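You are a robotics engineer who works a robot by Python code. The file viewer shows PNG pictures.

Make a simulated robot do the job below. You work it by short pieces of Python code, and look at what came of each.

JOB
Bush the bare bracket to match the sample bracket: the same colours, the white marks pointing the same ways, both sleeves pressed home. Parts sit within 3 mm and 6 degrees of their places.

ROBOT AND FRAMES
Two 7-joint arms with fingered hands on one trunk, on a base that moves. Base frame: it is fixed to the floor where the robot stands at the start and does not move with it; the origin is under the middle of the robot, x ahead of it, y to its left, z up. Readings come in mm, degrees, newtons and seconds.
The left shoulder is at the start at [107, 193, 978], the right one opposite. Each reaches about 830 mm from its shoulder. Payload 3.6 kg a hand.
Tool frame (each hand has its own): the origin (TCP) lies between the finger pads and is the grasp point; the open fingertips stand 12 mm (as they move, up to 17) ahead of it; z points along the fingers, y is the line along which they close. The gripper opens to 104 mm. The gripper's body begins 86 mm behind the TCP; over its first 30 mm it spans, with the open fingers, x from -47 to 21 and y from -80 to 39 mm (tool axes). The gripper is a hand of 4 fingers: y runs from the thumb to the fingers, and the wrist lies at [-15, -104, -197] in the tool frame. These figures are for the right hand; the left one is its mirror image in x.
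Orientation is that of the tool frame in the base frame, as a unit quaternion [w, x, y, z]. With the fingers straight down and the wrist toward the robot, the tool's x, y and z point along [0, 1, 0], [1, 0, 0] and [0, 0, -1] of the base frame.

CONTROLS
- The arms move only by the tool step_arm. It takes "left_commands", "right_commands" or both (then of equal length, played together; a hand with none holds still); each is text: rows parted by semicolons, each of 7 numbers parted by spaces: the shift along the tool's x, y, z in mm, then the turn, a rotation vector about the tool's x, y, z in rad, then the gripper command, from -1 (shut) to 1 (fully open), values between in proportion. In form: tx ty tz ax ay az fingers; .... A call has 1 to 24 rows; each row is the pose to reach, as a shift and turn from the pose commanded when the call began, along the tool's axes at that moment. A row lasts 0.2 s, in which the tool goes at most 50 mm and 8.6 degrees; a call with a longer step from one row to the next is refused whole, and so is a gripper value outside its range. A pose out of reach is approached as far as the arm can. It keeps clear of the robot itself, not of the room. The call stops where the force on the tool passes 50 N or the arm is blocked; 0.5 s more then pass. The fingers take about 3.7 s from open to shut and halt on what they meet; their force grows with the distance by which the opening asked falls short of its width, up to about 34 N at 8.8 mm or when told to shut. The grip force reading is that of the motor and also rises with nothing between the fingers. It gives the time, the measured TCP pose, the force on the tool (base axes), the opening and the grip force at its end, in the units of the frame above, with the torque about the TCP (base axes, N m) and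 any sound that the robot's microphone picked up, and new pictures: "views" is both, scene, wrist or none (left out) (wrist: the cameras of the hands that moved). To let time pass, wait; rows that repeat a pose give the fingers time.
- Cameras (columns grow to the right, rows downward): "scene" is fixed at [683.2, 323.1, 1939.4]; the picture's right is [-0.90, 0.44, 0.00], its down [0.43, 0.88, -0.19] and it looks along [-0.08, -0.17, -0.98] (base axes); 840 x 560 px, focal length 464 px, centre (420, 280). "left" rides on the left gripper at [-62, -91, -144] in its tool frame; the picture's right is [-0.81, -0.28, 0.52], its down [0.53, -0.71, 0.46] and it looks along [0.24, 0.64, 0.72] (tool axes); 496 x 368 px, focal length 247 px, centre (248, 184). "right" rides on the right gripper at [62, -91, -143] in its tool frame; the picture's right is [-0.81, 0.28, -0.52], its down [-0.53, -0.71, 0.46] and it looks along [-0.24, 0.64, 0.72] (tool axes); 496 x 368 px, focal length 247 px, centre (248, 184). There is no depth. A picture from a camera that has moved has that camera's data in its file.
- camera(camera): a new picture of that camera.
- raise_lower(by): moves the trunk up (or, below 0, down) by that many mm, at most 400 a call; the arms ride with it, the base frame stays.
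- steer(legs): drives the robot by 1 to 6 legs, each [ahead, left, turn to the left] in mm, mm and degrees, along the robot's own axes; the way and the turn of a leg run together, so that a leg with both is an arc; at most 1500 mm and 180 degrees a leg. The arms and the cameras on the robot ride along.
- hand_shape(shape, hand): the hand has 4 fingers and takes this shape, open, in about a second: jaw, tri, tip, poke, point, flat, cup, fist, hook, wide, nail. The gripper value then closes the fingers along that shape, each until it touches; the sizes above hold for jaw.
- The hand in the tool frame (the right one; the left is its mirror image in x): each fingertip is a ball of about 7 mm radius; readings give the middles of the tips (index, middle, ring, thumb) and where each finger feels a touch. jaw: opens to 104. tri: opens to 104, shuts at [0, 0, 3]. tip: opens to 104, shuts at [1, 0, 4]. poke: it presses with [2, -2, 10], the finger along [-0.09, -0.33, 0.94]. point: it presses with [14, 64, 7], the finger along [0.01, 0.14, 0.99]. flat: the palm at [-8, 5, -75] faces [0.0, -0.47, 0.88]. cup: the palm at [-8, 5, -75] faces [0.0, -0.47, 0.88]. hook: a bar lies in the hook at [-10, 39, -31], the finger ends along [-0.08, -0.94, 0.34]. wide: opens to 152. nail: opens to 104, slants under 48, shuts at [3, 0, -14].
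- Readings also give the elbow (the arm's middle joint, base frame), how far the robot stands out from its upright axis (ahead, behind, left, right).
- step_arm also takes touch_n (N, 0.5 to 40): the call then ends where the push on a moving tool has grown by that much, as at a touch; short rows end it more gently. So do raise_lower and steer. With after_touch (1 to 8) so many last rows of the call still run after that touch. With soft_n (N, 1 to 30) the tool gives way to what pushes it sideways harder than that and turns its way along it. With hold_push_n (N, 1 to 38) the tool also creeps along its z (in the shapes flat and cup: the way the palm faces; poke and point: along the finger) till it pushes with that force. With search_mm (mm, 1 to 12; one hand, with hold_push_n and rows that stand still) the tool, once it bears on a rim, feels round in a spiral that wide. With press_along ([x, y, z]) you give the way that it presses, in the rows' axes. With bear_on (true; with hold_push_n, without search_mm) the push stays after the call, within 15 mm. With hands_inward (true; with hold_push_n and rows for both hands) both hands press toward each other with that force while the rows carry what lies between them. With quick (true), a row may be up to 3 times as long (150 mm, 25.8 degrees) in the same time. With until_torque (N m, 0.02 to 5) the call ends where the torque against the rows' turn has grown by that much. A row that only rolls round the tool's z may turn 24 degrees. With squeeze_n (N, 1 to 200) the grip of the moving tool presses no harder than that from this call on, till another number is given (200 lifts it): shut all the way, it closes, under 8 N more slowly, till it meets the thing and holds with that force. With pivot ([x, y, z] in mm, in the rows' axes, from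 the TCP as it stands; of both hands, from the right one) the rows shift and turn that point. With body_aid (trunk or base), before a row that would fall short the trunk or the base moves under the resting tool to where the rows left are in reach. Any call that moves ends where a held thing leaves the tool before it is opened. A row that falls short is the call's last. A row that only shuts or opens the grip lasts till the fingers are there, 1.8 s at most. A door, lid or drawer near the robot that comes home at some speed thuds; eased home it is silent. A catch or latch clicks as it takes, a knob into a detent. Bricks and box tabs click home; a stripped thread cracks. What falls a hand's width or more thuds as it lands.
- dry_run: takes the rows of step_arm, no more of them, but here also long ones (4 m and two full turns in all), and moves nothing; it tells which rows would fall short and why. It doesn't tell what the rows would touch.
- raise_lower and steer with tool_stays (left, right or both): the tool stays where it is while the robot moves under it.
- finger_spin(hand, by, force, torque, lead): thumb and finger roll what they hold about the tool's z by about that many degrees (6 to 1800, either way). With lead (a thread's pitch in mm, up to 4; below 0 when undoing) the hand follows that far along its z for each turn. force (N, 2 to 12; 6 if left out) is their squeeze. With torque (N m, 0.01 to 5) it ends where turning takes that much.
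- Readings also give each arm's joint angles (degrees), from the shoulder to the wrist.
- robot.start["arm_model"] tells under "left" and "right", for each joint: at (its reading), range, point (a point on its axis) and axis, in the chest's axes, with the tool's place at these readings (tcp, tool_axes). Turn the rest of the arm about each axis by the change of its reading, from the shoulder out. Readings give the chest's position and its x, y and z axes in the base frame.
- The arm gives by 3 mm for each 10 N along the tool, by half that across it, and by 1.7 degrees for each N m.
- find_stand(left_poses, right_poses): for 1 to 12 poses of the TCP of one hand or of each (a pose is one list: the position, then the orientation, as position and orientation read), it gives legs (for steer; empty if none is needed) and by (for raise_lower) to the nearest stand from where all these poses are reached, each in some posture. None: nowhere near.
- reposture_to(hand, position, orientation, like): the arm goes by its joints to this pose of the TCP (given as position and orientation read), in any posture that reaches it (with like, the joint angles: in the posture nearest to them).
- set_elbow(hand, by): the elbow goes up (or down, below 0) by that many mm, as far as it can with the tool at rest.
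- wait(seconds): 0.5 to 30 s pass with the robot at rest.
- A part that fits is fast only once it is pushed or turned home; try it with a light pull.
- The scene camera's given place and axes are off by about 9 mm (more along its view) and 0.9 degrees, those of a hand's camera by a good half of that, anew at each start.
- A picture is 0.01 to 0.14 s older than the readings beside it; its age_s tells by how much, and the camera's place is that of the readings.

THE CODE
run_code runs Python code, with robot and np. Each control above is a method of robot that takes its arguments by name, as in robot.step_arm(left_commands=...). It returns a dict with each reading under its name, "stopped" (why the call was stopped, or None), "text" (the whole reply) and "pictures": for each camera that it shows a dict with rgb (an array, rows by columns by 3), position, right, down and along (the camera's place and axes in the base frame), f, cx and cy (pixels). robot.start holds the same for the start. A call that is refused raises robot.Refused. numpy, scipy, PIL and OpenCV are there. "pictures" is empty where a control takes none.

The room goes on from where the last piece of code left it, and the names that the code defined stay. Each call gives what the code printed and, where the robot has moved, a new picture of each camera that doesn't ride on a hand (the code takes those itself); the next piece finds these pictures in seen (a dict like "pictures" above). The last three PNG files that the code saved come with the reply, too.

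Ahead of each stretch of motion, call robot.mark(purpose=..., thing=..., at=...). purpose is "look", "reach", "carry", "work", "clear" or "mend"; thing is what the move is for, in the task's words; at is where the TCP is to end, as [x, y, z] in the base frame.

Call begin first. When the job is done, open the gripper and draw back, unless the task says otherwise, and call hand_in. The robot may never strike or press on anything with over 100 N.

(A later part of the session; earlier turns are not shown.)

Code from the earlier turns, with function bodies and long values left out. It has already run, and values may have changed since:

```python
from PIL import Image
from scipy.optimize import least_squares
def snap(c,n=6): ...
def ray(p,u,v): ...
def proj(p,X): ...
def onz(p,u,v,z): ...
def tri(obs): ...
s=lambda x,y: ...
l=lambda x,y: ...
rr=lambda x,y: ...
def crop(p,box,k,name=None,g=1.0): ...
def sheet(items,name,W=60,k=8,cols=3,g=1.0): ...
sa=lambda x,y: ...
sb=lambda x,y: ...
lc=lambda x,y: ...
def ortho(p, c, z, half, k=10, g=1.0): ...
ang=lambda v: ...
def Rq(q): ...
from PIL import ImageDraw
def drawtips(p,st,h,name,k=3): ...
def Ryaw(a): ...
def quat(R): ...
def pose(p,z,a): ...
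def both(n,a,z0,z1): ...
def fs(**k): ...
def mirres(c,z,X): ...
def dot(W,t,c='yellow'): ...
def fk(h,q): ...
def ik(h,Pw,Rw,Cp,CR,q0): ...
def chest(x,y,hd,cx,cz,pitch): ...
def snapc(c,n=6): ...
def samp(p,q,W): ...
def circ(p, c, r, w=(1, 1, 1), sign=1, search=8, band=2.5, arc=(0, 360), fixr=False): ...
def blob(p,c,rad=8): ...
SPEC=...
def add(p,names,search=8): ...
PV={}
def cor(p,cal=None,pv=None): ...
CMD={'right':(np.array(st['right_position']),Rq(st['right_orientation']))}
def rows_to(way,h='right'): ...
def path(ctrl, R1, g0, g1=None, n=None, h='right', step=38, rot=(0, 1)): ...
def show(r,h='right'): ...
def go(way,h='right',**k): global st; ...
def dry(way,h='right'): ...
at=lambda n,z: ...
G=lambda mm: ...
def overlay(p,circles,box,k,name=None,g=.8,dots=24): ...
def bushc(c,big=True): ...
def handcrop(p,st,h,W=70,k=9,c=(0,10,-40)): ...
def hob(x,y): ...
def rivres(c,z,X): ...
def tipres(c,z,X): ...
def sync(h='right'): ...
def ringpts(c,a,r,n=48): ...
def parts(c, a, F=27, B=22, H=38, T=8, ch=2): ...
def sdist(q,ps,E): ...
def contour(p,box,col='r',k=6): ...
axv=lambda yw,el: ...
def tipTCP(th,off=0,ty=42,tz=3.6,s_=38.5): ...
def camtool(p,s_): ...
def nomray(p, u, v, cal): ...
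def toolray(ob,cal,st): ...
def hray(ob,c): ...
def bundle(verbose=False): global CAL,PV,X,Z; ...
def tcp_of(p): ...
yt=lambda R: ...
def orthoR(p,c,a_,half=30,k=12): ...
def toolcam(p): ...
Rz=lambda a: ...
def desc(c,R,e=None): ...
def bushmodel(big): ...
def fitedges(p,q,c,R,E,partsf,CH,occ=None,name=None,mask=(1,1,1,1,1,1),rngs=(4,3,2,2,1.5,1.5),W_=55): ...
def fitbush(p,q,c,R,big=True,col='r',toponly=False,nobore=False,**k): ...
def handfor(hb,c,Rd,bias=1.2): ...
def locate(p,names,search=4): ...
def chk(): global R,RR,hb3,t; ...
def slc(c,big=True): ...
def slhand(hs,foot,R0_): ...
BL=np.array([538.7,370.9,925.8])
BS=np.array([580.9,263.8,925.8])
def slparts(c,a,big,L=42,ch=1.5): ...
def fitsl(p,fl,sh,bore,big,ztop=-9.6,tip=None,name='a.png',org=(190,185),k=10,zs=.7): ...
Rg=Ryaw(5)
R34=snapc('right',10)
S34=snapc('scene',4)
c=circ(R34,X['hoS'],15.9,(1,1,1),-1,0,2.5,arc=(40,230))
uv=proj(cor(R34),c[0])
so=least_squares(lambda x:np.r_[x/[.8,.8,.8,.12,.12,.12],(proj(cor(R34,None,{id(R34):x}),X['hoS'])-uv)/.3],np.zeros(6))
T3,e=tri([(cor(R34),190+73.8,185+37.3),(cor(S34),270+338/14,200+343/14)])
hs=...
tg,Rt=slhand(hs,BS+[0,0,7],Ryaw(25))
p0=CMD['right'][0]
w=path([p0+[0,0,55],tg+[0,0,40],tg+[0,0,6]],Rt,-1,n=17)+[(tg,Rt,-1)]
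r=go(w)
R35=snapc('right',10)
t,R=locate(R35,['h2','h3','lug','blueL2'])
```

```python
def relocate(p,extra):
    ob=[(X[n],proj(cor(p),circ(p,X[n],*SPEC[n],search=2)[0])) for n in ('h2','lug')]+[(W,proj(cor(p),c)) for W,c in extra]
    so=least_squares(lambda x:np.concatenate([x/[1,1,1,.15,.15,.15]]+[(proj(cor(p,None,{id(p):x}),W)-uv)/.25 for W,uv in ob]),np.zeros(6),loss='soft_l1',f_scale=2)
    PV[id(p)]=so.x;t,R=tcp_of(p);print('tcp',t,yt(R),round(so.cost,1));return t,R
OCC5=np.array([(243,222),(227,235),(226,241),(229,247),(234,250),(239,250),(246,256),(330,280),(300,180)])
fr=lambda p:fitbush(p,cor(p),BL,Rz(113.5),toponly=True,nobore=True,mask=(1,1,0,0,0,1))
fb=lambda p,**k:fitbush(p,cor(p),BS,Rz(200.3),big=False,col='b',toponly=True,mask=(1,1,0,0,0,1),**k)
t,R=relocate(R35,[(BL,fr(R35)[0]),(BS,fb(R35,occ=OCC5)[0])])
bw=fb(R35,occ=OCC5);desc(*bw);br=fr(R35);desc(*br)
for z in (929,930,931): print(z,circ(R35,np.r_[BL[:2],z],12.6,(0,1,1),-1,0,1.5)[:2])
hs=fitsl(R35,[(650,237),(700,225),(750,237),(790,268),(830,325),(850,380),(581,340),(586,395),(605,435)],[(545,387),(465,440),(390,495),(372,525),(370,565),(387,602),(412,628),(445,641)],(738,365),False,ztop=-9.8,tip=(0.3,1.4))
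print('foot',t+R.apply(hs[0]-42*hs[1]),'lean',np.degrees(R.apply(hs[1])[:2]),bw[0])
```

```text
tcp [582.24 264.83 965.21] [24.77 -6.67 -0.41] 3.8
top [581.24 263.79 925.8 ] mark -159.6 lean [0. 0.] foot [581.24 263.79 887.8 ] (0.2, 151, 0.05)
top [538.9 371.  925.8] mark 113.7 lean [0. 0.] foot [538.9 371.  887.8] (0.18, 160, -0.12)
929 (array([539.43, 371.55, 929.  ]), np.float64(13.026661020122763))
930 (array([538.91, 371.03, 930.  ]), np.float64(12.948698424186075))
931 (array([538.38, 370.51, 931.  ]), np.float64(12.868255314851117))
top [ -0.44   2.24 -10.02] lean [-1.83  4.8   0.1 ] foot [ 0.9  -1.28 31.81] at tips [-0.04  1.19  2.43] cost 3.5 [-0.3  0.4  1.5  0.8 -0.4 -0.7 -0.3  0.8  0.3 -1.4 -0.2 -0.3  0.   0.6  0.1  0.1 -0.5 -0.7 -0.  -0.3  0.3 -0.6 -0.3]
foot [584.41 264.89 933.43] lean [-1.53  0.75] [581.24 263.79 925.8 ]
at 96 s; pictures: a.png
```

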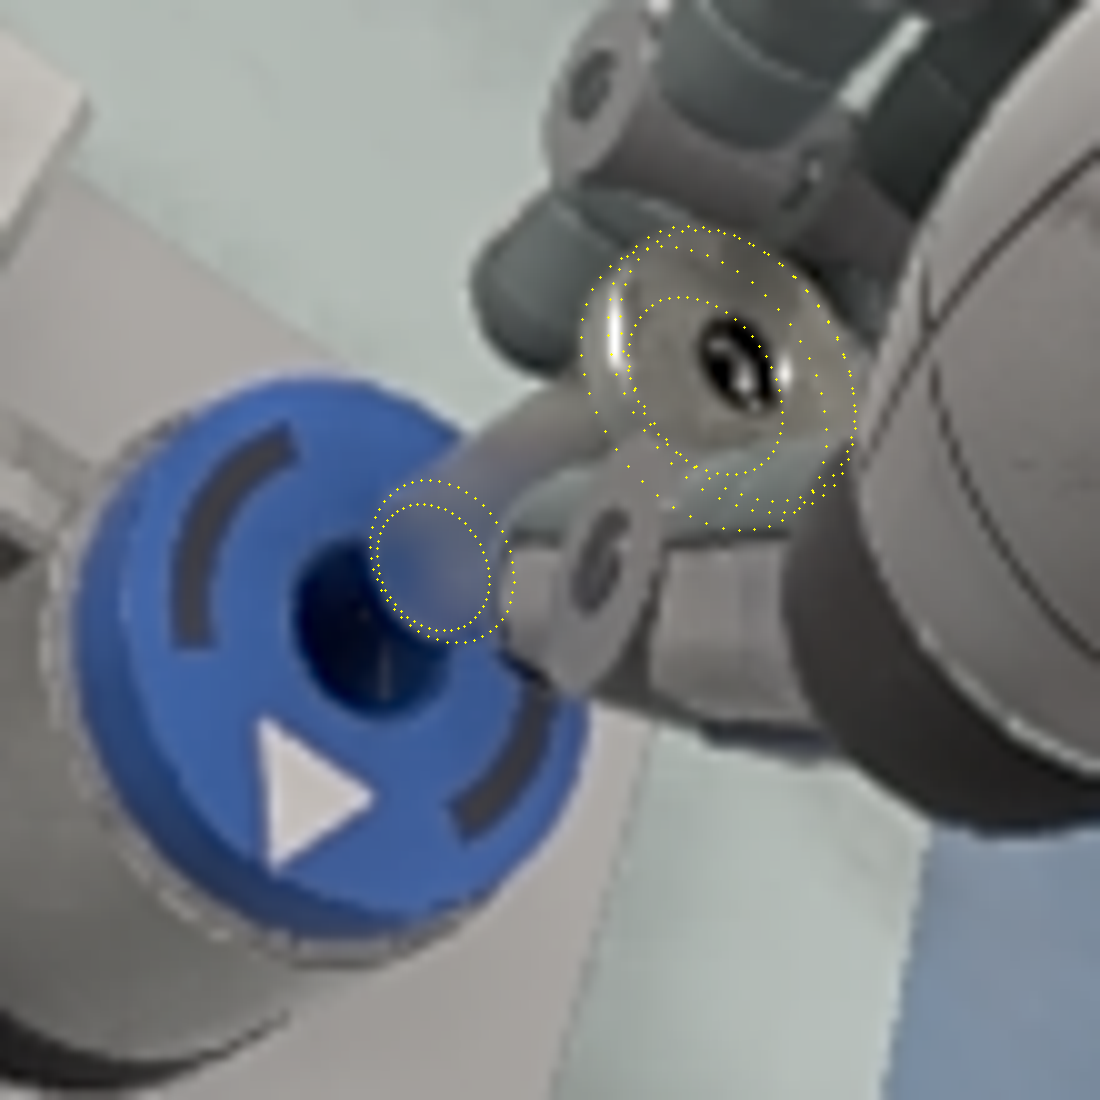

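```python
CMD['right']=(t,R)
tg,Rt=slhand(hs,np.r_[bw[0][:2],926.6],R);print(tg,yt(Rt))
robot.mark(purpose='carry',thing='small sleeve',at=(tg-[0,0,17]).tolist())
r=go(path([tg+[0,0,3],tg],Rt,-1,n=3),touch_n=3)
R36=snapc('right',8)
t,R=locate(R36,['h2','lug']);t,R=relocate(R36,[(BL,fr(R36)[0]),(BS,fb(R36,occ=OCC5)[0])])
bw=fb(R36,occ=OCC5);ft=t+R.apply(hs[0]-42*hs[1]);print(ft,bw[0],np.degrees(R.apply(hs[1])[:2]))
im=crop(R36,(190,185,300,295),10,g=.7);d=ImageDraw.Draw(im)
for u,v in (proj(toolcam(R36),np.vstack(slparts(*hs,False)))-(190,185))*10: d.ellipse((u-1,v-1,u+1,v+1),fill='yellow')
im.save('a.png')
```

```text
[579.93 263.31 958.42] [24.77 -5.13  0.35]
t 96.7 stop None pos [579.6, 263.0, 959.4] yaw/tilt [24.8  -5.24  0.32] F [0.3, -0.2, -0.7] T [0.0, 0.03, 0.01] gap 5.8 grip 8.6
right_shape: tri
right_fingertips: [[9.7, 9.2, 3.9], [-9.3, 9.8, 3.9], [-24.5, -3.1, -64.8], [-0.3, -11.3, 3.7]]
right_touch: [[6.5, 8.0, 0.1], [-5.6, 6.1, 1.4], -, [-0.2, -6.5, 0.0]]
right_joint angles: [118.0, 26.7, -92.8, 129.1, -134.0, 91.6, -87.9]
right_elbow: [582.4, -66.2, 1159.0]
right joints allow a turn about the tool's z of: [290.0, -60.0]
chest position: [203.0, 150.9, 1172.9]
  h2 [-0.38 -1.46] 6.0 0.15 72  lug [-0.72 -1.25] 3.1 0.1 72
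tcp [579.15 262.47 958.94] [24.8  -5.19  0.52] cmd [579.93 263.31 958.42] [24.77 -5.13  0.35] 1.3
tcp [579.17 262.43 958.3 ] [24.84 -5.26  0.52] 4.3
[580.55 263.   926.49] [581.34 263.67 925.8 ] [-0.13 -0.16]
at 97 s; pictures: scene, a.png
```

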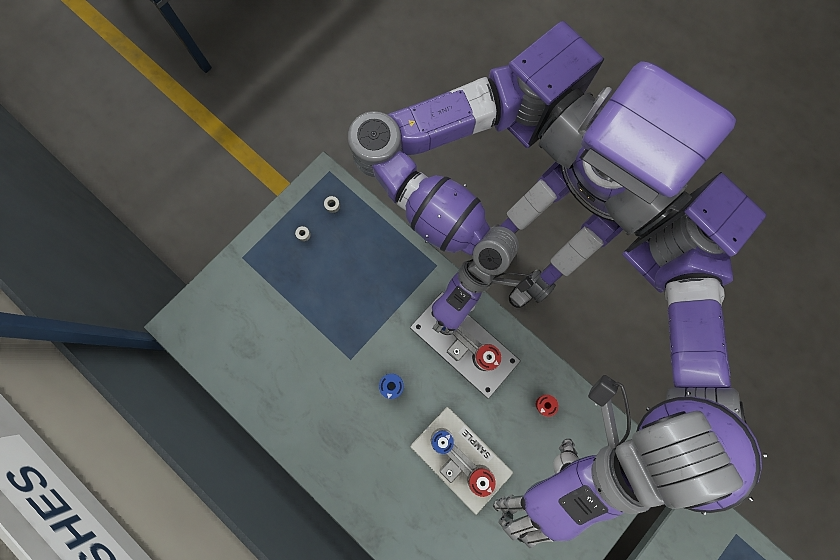

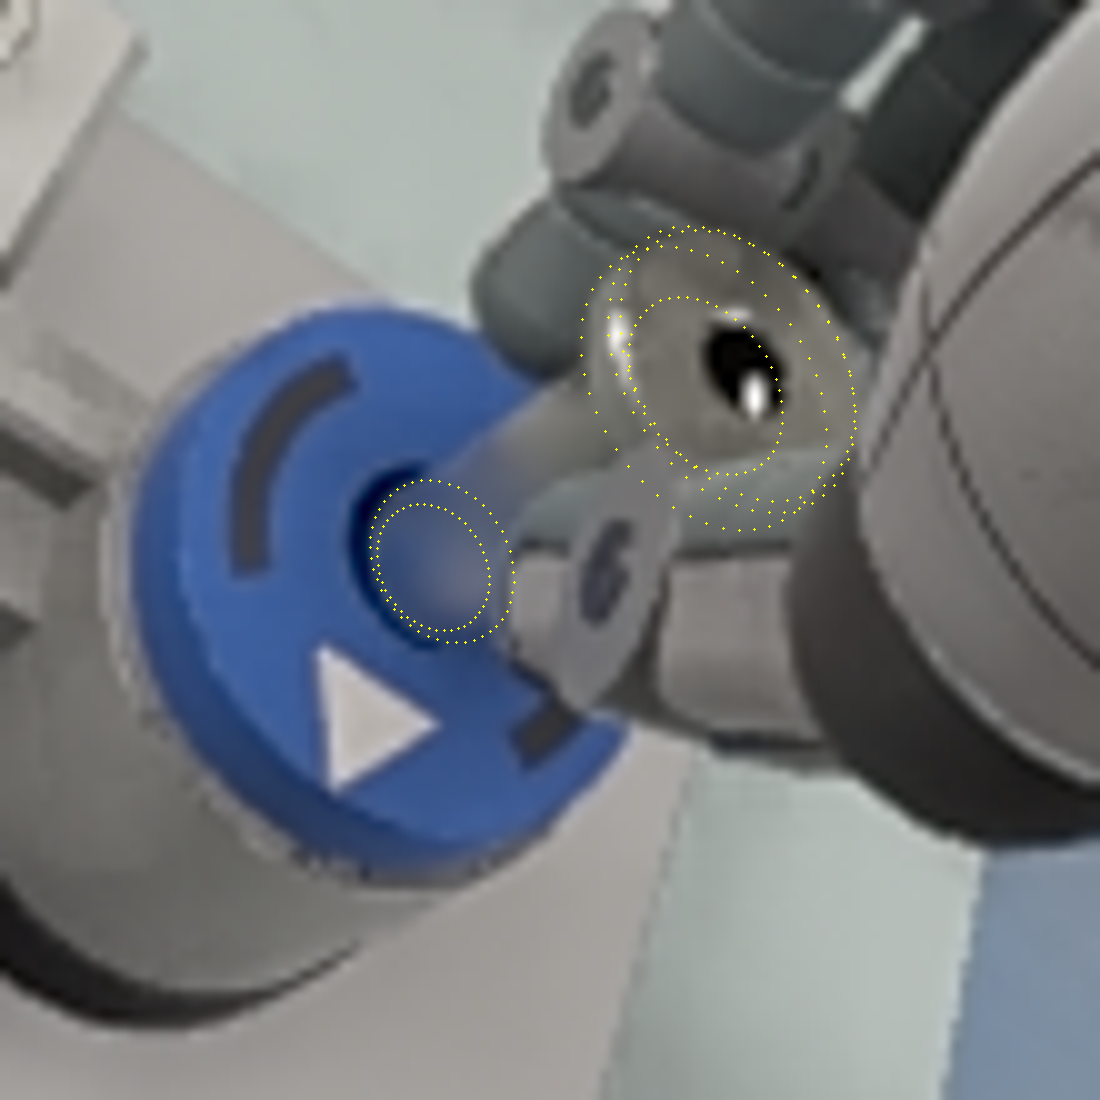

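```python
CMD['right']=(t,R);tg=t+[.85,.9,0]
robot.mark(purpose='carry',thing='small sleeve',at=(tg-[0,0,18]).tolist())
r=go([(tg-[0,0,d],R,-1) for d in (.5,2,4,7,10,13,16,18)],touch_n=3.5)
R37=snapc('right',8)
crop(R37,(190,185,300,295),10,'a.png',g=.7)
t,R=locate(R37,['h2','lug']);t,R=relocate(R37,[(BL,fr(R37)[0])]);print(t+R.apply(hs[0]-42*hs[1]))
```

```text
t 98.6 stop None pos [579.3, 264.1, 940.9] yaw/tilt [24.8  -5.34  0.26] F [-0.3, -0.5, -1.3] T [0.03, -0.02, -0.03] gap 5.0 grip 8.3
right_shape: tri
right_fingertips: [[9.2, 8.7, 4.1], [-9.1, 8.2, 3.4], [-24.5, -3.1, -64.8], [-0.8, -10.5, 3.5]]
right_touch: [[5.2, 7.3, 1.5], [-5.2, 6.1, 1.7], -, [-0.2, -7.9, -0.2]]
right_joint angles: [116.2, 26.2, -94.7, 128.3, -137.0, 90.7, -87.2]
right_elbow: [580.4, -62.7, 1149.4]
right joints allow a turn about the tool's z of: [280.0, -60.0]
chest position: [203.1, 150.9, 1172.9]
  h2 [-0.43 -0.46] 6.0 0.15 72  lug [-1.12 -0.98] 3.0 0.05 72
tcp [579.93 264.58 941.15] [24.78 -5.23  0.39] cmd [580.02 263.33 940.3 ] [24.84 -5.26  0.52] 1.1
tcp [579.84 264.5  940.94] [24.87 -5.3   0.38] 3.0
[581.24 265.   909.13]
at 99 s; pictures: scene, a.png
```

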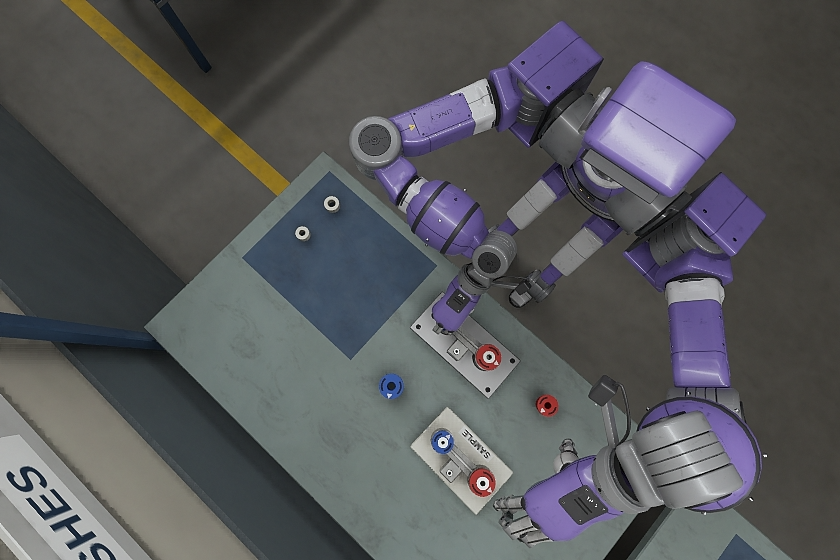

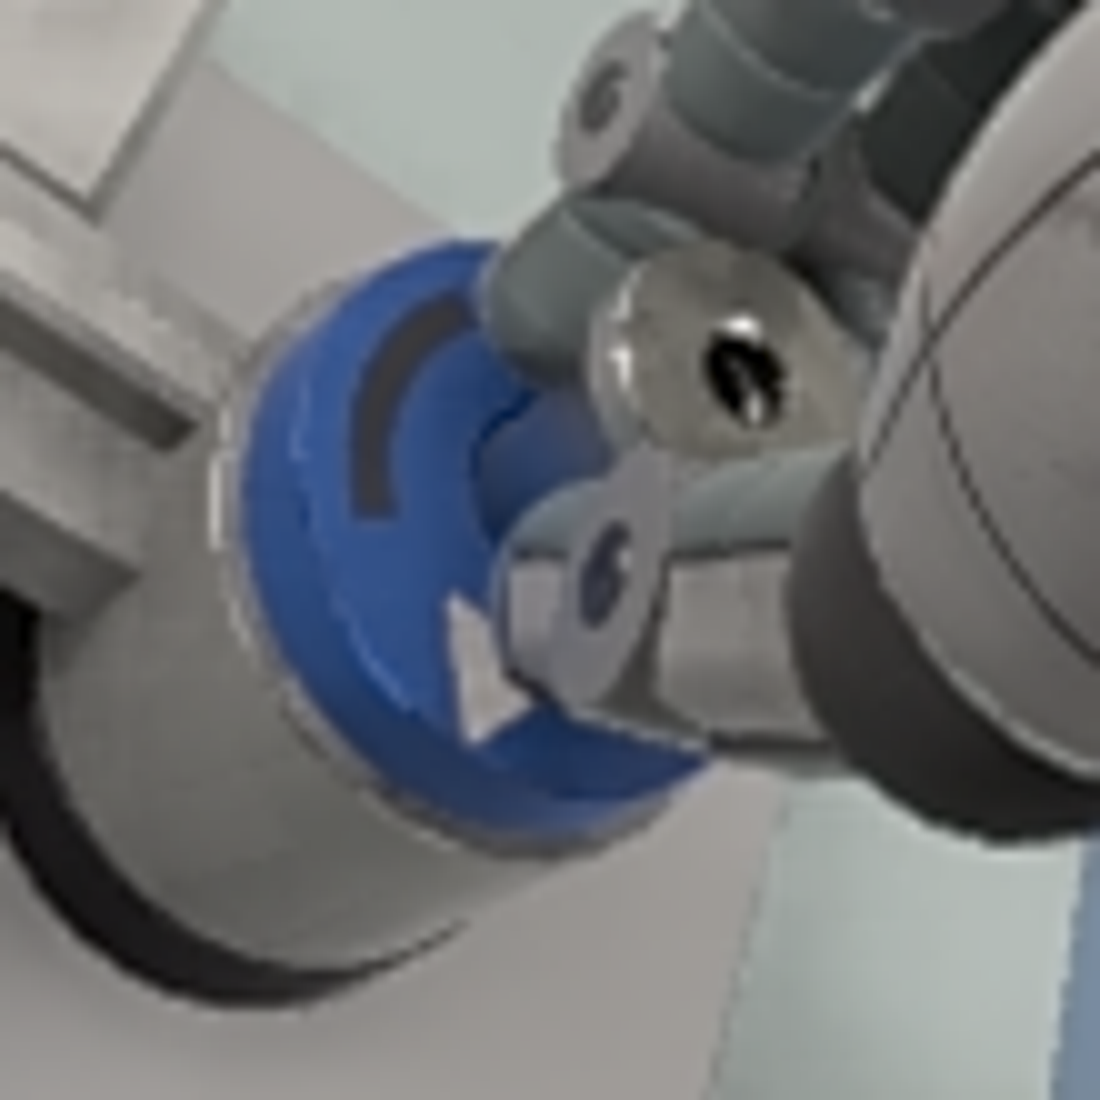

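```python
CMD['right']=(t,R)
robot.mark(purpose='clear',thing='small sleeve',at=t.tolist())
r=go([(t,R,G(27))])
R38=snapc('right',2);R38=snapc('right',8)
t,R=locate(R38,['h2','lug']);t,R=relocate(R38,[(BL,fr(R38)[0])])
overlay(R38,[([581.2,263.8,930],10.8,'yellow')],(190,185,300,295),10,'a.png',g=.7)
```

```text
t 100.0 stop None pos [579.2, 264.3, 941.3] yaw/tilt [24.8  -5.24  0.32] F [0.4, -0.3, -0.4] T [-0.03, -0.01, -0.01] gap 25.7 grip 0.1
right_mean force: [0.26, -0.15, 0.1]
right_shape: tri
right_fingertips: [[8.8, 21.5, 5.6], [-9.5, 21.6, 4.3], [-24.6, -6.4, -55.5], [-0.4, -20.6, 3.3]]
right_joint angles: [116.2, 26.2, -94.7, 128.3, -137.0, 90.7, -87.2]
right_elbow: [580.4, -62.7, 1149.4]
right joints allow a turn about the tool's z of: [280.0, -60.0]
chest position: [203.0, 150.9, 1172.9]
  h2 [ 0.03 -0.8 ] 6.0 0.15 72  lug [-0.54 -0.82] 3.1 0.05 72
tcp [579.64 264.77 941.02] [24.79 -5.21  0.46] cmd [579.84 264.5  940.94] [24.87 -5.3   0.38] 0.8
tcp [579.65 264.67 940.67] [24.87 -5.28  0.44] 2.9
at 100 s; pictures: scene, a.png
```

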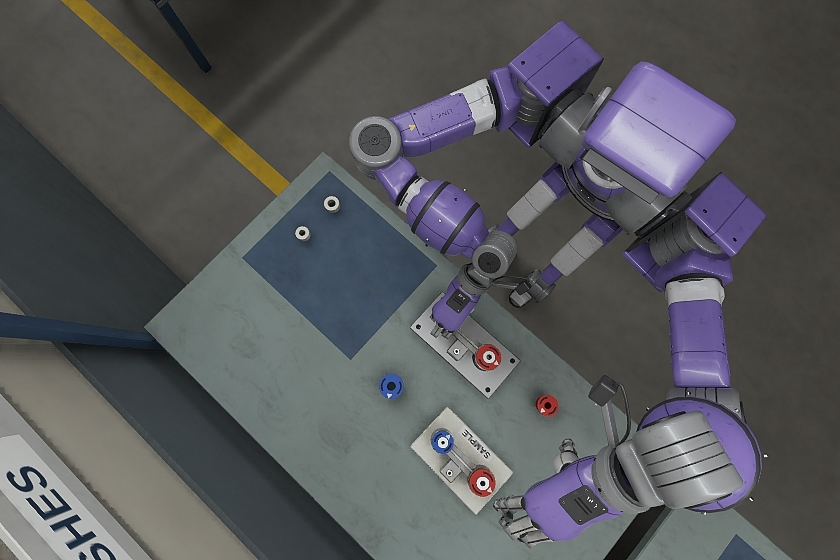

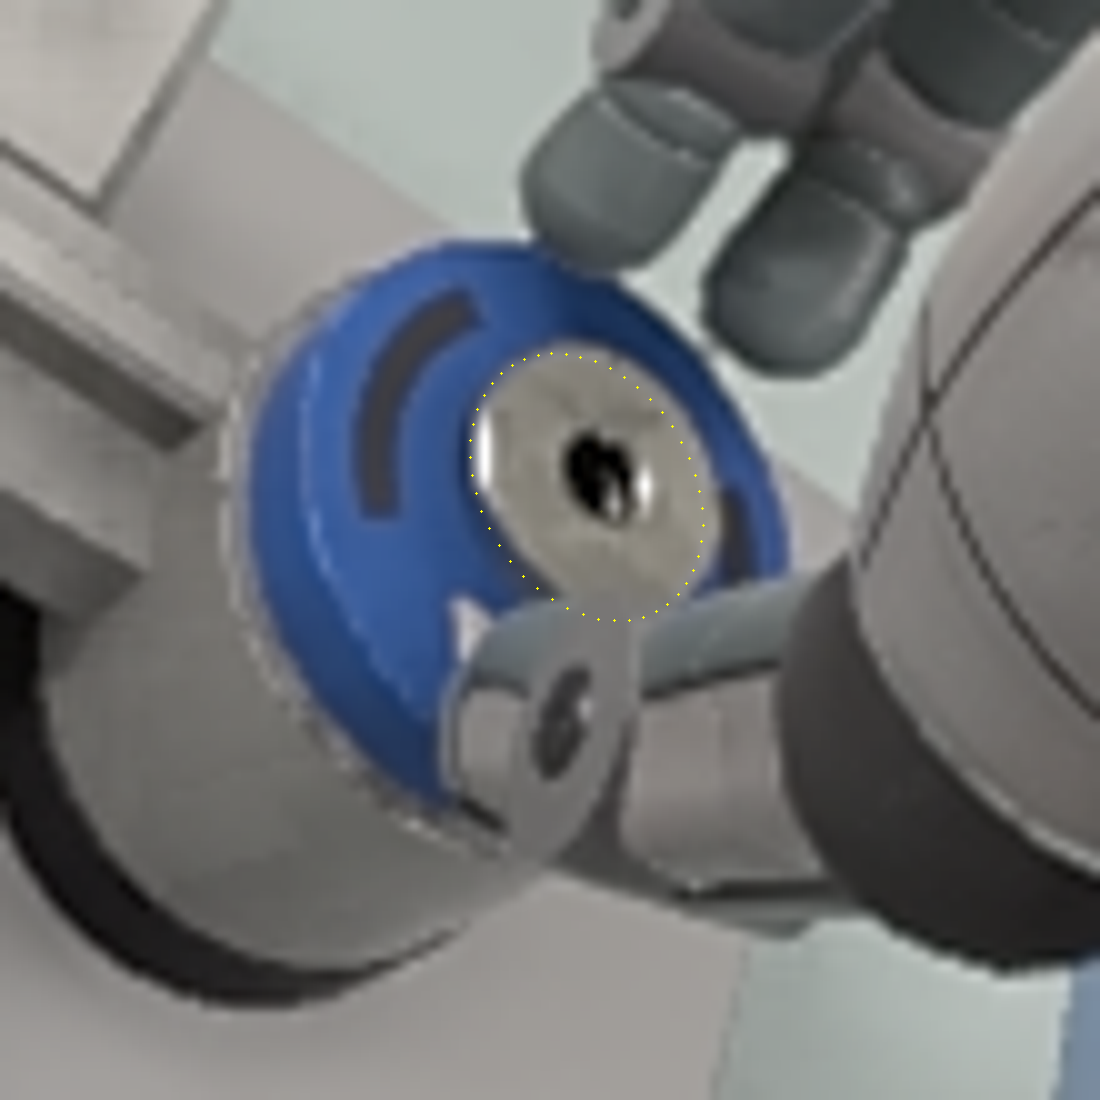

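```python
CMD['right']=(t,R);Rp=Ryaw(25)
pp=np.array([581.1,263.8,948])+Rp.apply([-.3,1.2,0])
robot.mark(purpose='work',thing='small sleeve',at=[pp[0],pp[1],942])
r=go([(pp,Rp,G(26)),(pp,Rp,G(1.5))])
r=go([(pp,Rp,G(1.5))]*8,hold_push_n=25)
R39=snapc('right',8)
t,R=locate(R39,['h2','lug']);t,R=relocate(R39,[(BL,fr(R39)[0])])
overlay(R39,[([581.2,263.8,930],10.8,'yellow')],(190,185,300,295),10,'a.png',g=.7)
```

```text
t 101.7 stop None pos [583.5, 262.8, 949.6] yaw/tilt [24.75  0.22 -0.13] F [0.1, 0.3, 0.2] T [0.0, 0.0, 0.01] gap 0.0 grip 3.4
right_shape: tri
right_fingertips: [[9.2, 3.5, 4.0], [-7.8, 5.1, 3.8], [-24.6, -6.4, -55.5], [-0.3, -4.8, 2.5]]
right_joint angles: [117.6, 27.6, -92.5, 125.4, -129.2, 87.3, -90.5]
right_elbow: [578.0, -72.1, 1156.6]
right joints allow a turn about the tool's z of: [300.0, -60.0]
chest position: [203.0, 150.9, 1172.9]
t 103.4 stop None pos [582.6, 262.8, 944.2] yaw/tilt [24.81  0.07  0.32] F [-3.5, -4.2, 23.7] T [-0.02, 0.18, 0.0] gap 0.0 grip 8.5
right_mean force: [-1.85, -2.74, 18.31]
right_shape: tri
right_fingertips: [[8.7, 1.8, 3.9], [-8.9, 4.1, 2.9], [-25.1, -3.8, -65.7], [-1.6, -3.9, 3.0]]
right_touch: [[5.8, 3.4, 8.9], -, -, [2.0, -5.7, 10.3]]
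right_joint angles: [116.7, 27.7, -93.0, 125.2, -130.6, 86.6, -90.3]
right_elbow: [579.9, -74.1, 1150.9]
right joints allow a turn about the tool's z of: [290.0, -60.0]
chest position: [200.3, 149.4, 1172.3]
heard: snap
  h2 [ 1.58 -0.17] 6.0 0.1 72  lug [1.15 0.37] 3.1 0.05 72
tcp [582.24 264.23 942.14] [24.83 -0.01  0.32] cmd [582.6 262.8 944.2] [24.81  0.07  0.32] 1.4
tcp [582.2  264.12 941.82] [24.89 -0.07  0.32] 2.8
at 103 s; pictures: scene, a.png
```

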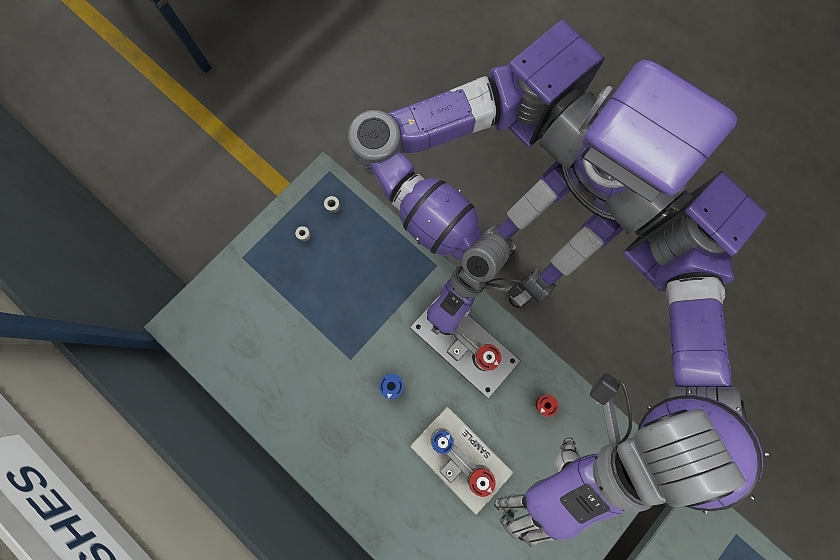

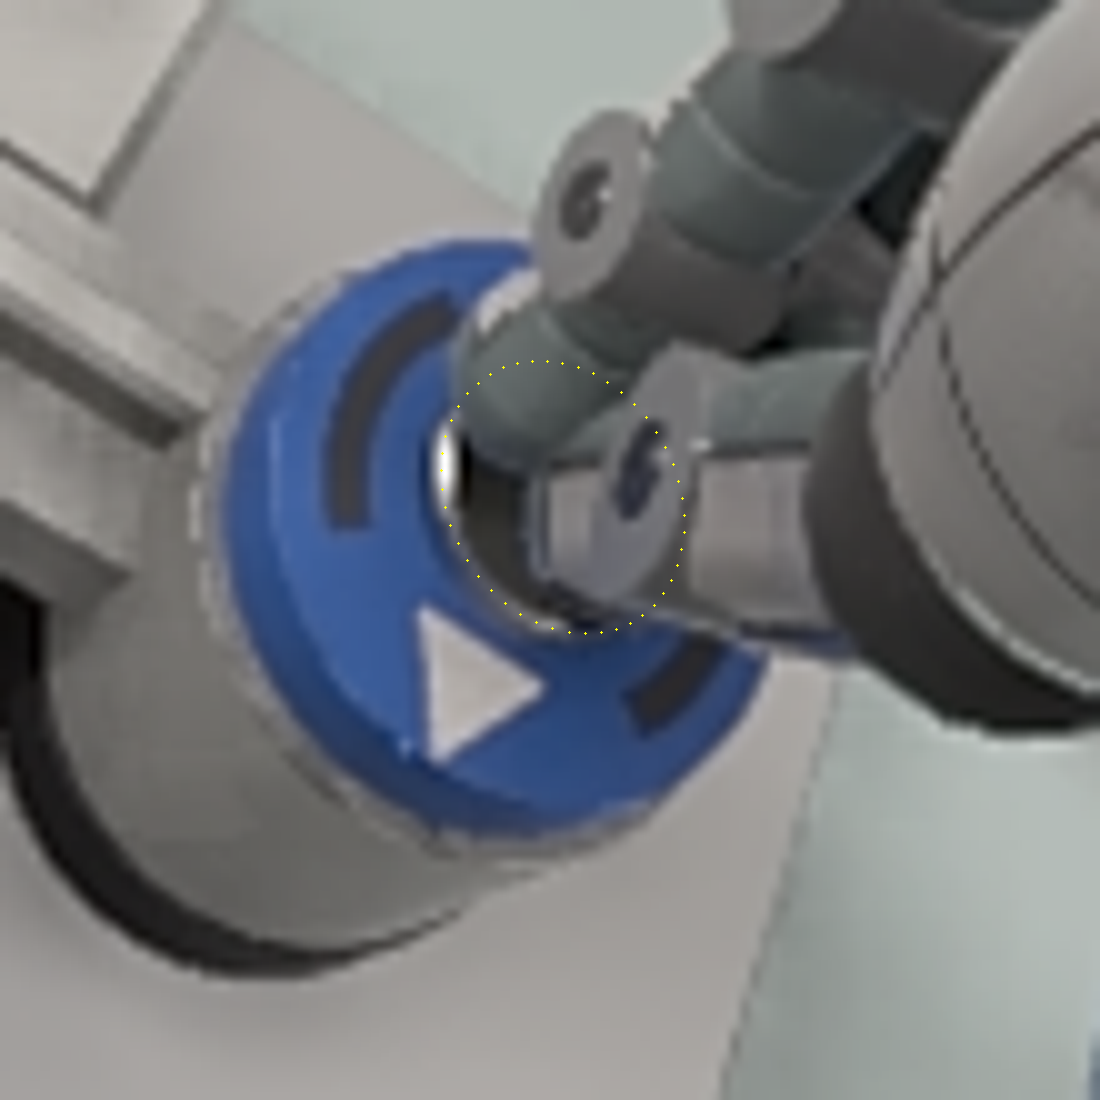

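```python
CMD['right']=(t+[1.5,0,-10.5],Rp)
end=np.array([585,150,1060.]);Re=Ryaw(30)
robot.mark(purpose='clear',thing='bare bracket',at=end.tolist())
w=path([t+[0,0,80],end],Re,G(4),1,n=14);w=[(a,b,G(4) if i==0 else 1) for i,(a,b,c) in enumerate(w)]
r=go(w)
R40=snapc('right',4);R40=snapc('right',8);S40=snapc('scene',6)
t,R=locate(R40,['h1','h2','lug'])
br=fr(R40);bb=fb(R40,nobore=True);desc(*br);desc(*bb)
for z in (929,930,931,932): print(z,circ(R40,np.r_[br[0][:2],z],12.8,(0,1,1),-1,0,1.8)[0][:2]-br[0][:2],circ(R40,np.r_[bb[0][:2],z],10.8,(1,1,0),-1,0,1.8)[0][:2]-bb[0][:2])
k=dict(toponly=True,nobore=True,mask=(1,1,0,0,0,1),rngs=(1.5,1,1))
for cr,cb in ((BL,BS),(X['sRed']-[0,0,3.5],X['sBlue']-[0,0,3.5])):
    a=fitbush(S40,cor(S40),cr,Rz(111),**k);b=fitbush(S40,cor(S40),cb,Rz(200),big=False,col='b',**k);ax=ang(a[0]-b[0])
    print('axis',round(ax,1),'red',round(ang(a[1].apply([1,0,0]))-ax,1),'blue',round((ang(b[1].apply([1,0,0]))-ax)%360,1))
print(circ(S40,X['blueL'],9.2,(0,0,1))[0]-X['blueL'],circ(S40,X['redS'],7.2,(1,0,0))[0]-X['redS'])
crop(R40,(0,0,496,368),3,'a.png')
Image.fromarray(np.hstack([ortho(S40,(X['sRed']+X['sBlue'])/2,912,100,4),ortho(S40,(BL+BS)/2,926,100,4)])).save('b.png')
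```

```text
t 106.6 stop None pos [582.6, 147.6, 1059.8] yaw/tilt [29.84 -0.07  0.36] F [0.2, -0.3, 0.2] T [-0.03, -0.01, -0.02] gap 99.2 grip 0.1
right_shape: tri
right_fingertips: [[9.1, 58.3, 3.5], [-9.0, 58.3, 3.8], [-25.5, -6.8, -55.2], [0.5, -58.9, 2.1]]
right_joint angles: [127.7, 52.8, -77.7, 137.3, -106.7, 86.2, -110.0]
right_elbow: [529.0, -200.2, 1202.6]
right joints allow a turn about the tool's z of: [310.0, -40.0]
chest position: [201.9, 151.0, 1172.3]
  h1 [-1.67 -0.46] 5.8 0.1 72  h2 [-1.21 -0.71] 5.7 0.1 72  lug [-1.88 -0.74] 3.0 0.06 72
tcp [ 582.68  148.63 1059.92] [29.86 -0.25  0.29] cmd [ 585.  150. 1060.] [30.  0. -0.] 1.5
top [538.64 371.74 925.8 ] mark 113.7 lean [0. 0.] foot [538.64 371.74 887.8 ] (0.15, 157, -0.11)
top [581.23 264.29 925.8 ] mark -159.7 lean [0. 0.] foot [581.23 264.29 887.8 ] (0.1, 147, -0.0)
929 [0.31 0.75] [0.53 0.32]
930 [ 0.04 -0.04] [ 0.11 -0.07]
931 [-0.22 -0.82] [-0.31 -0.47]
932 [-0.49 -1.61] [-0.73 -0.86]
axis 111.5 red 2.3 blue 88.7
axis 109.2 red -0.1 blue 90.6
[-0.04  0.96  0.  ] [-0.06  0.15  0.  ]
at 107 s; pictures: scene, a.png, b.png
```

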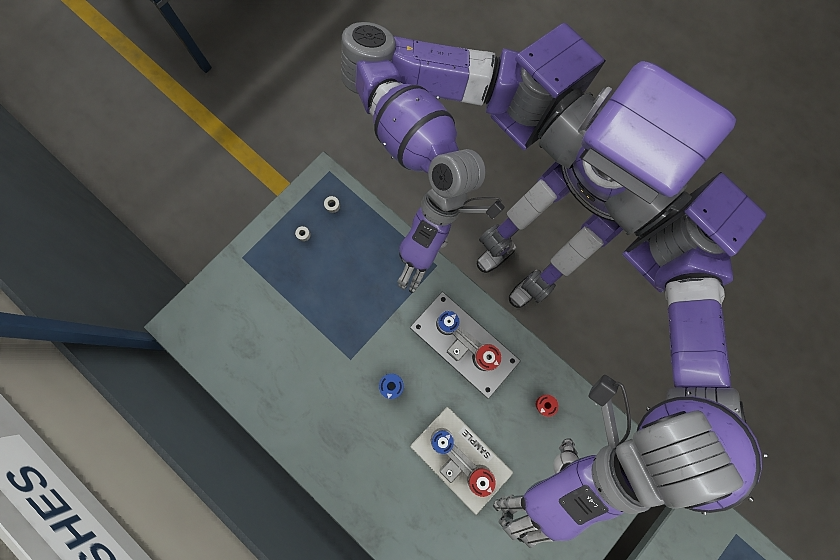

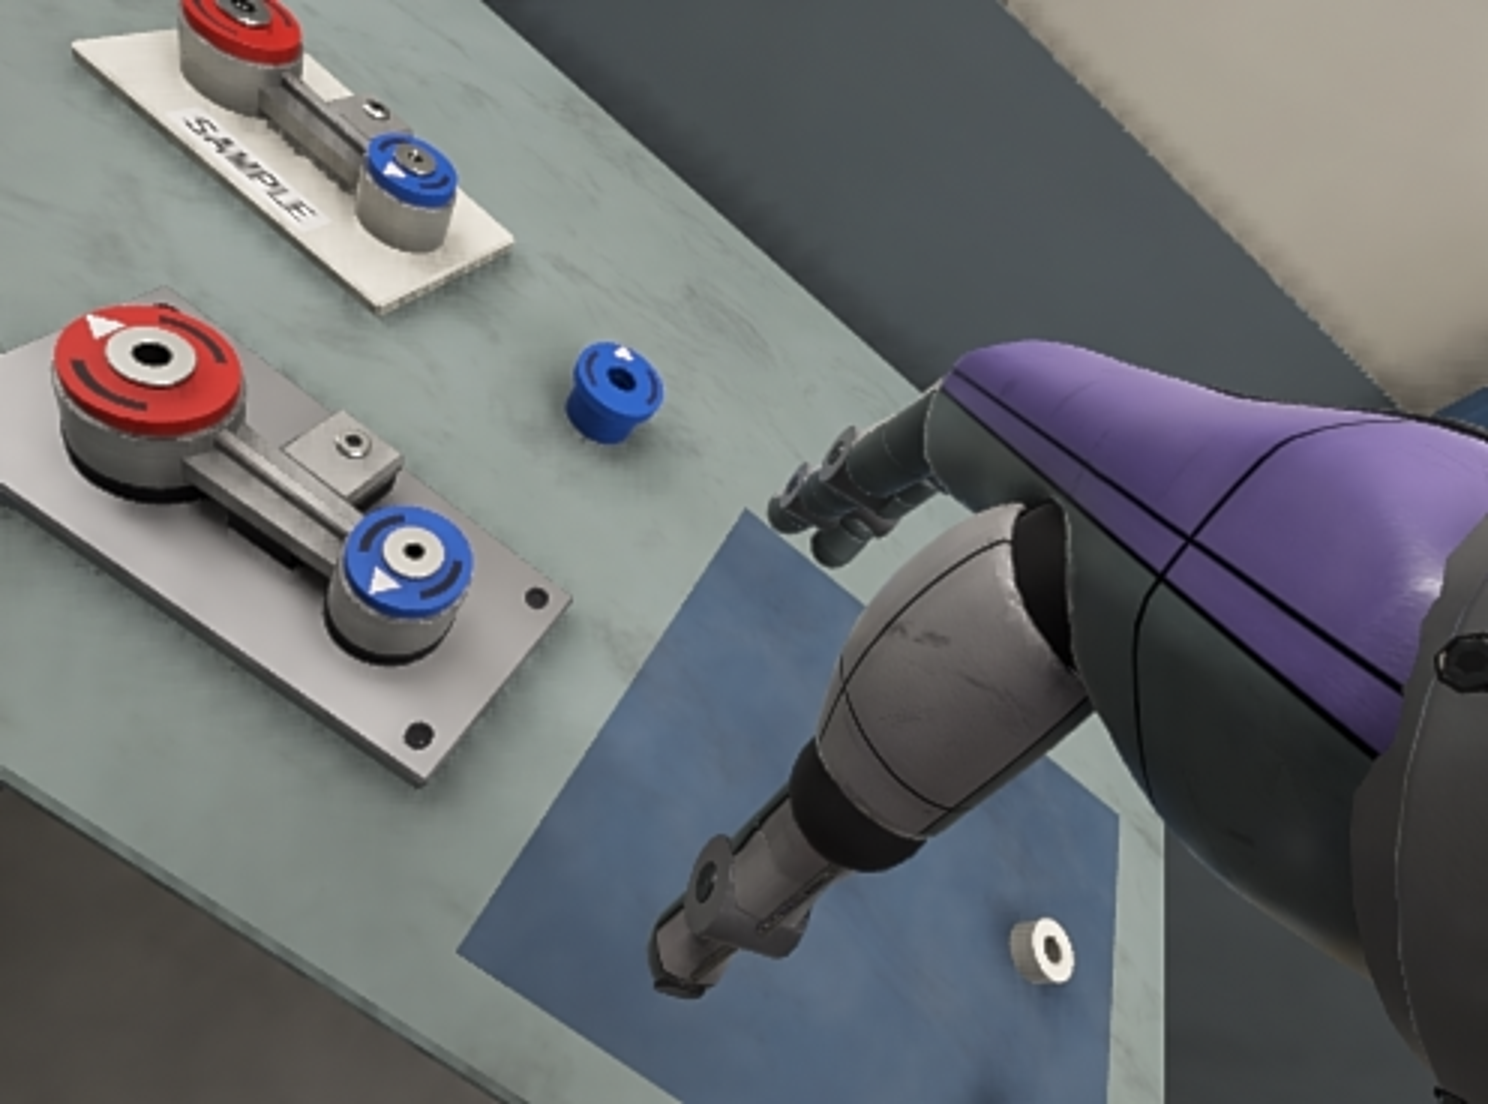

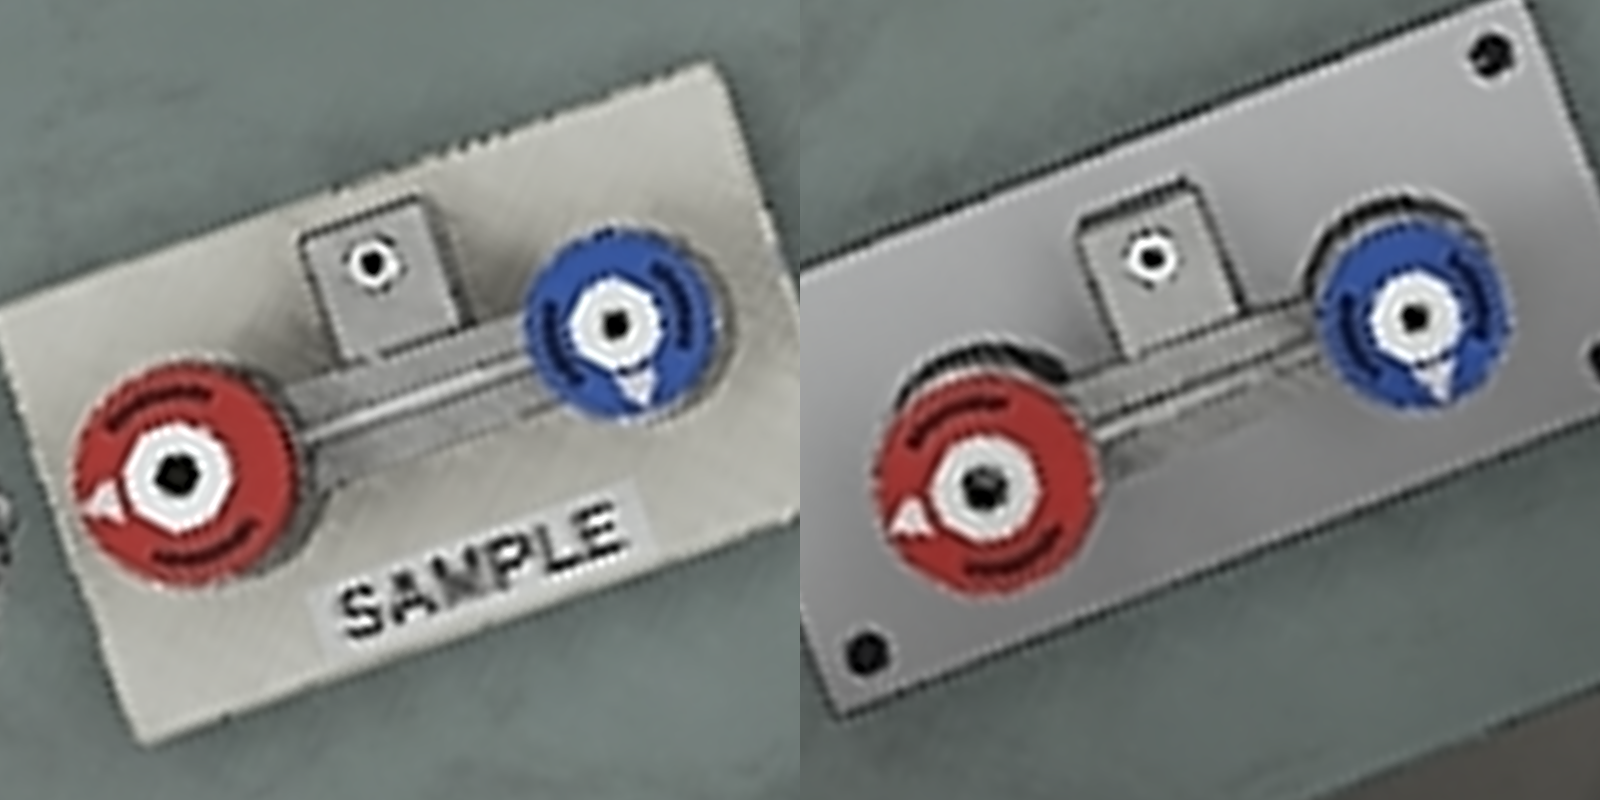

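Request:
hand_in()

```text
Handed in.
```

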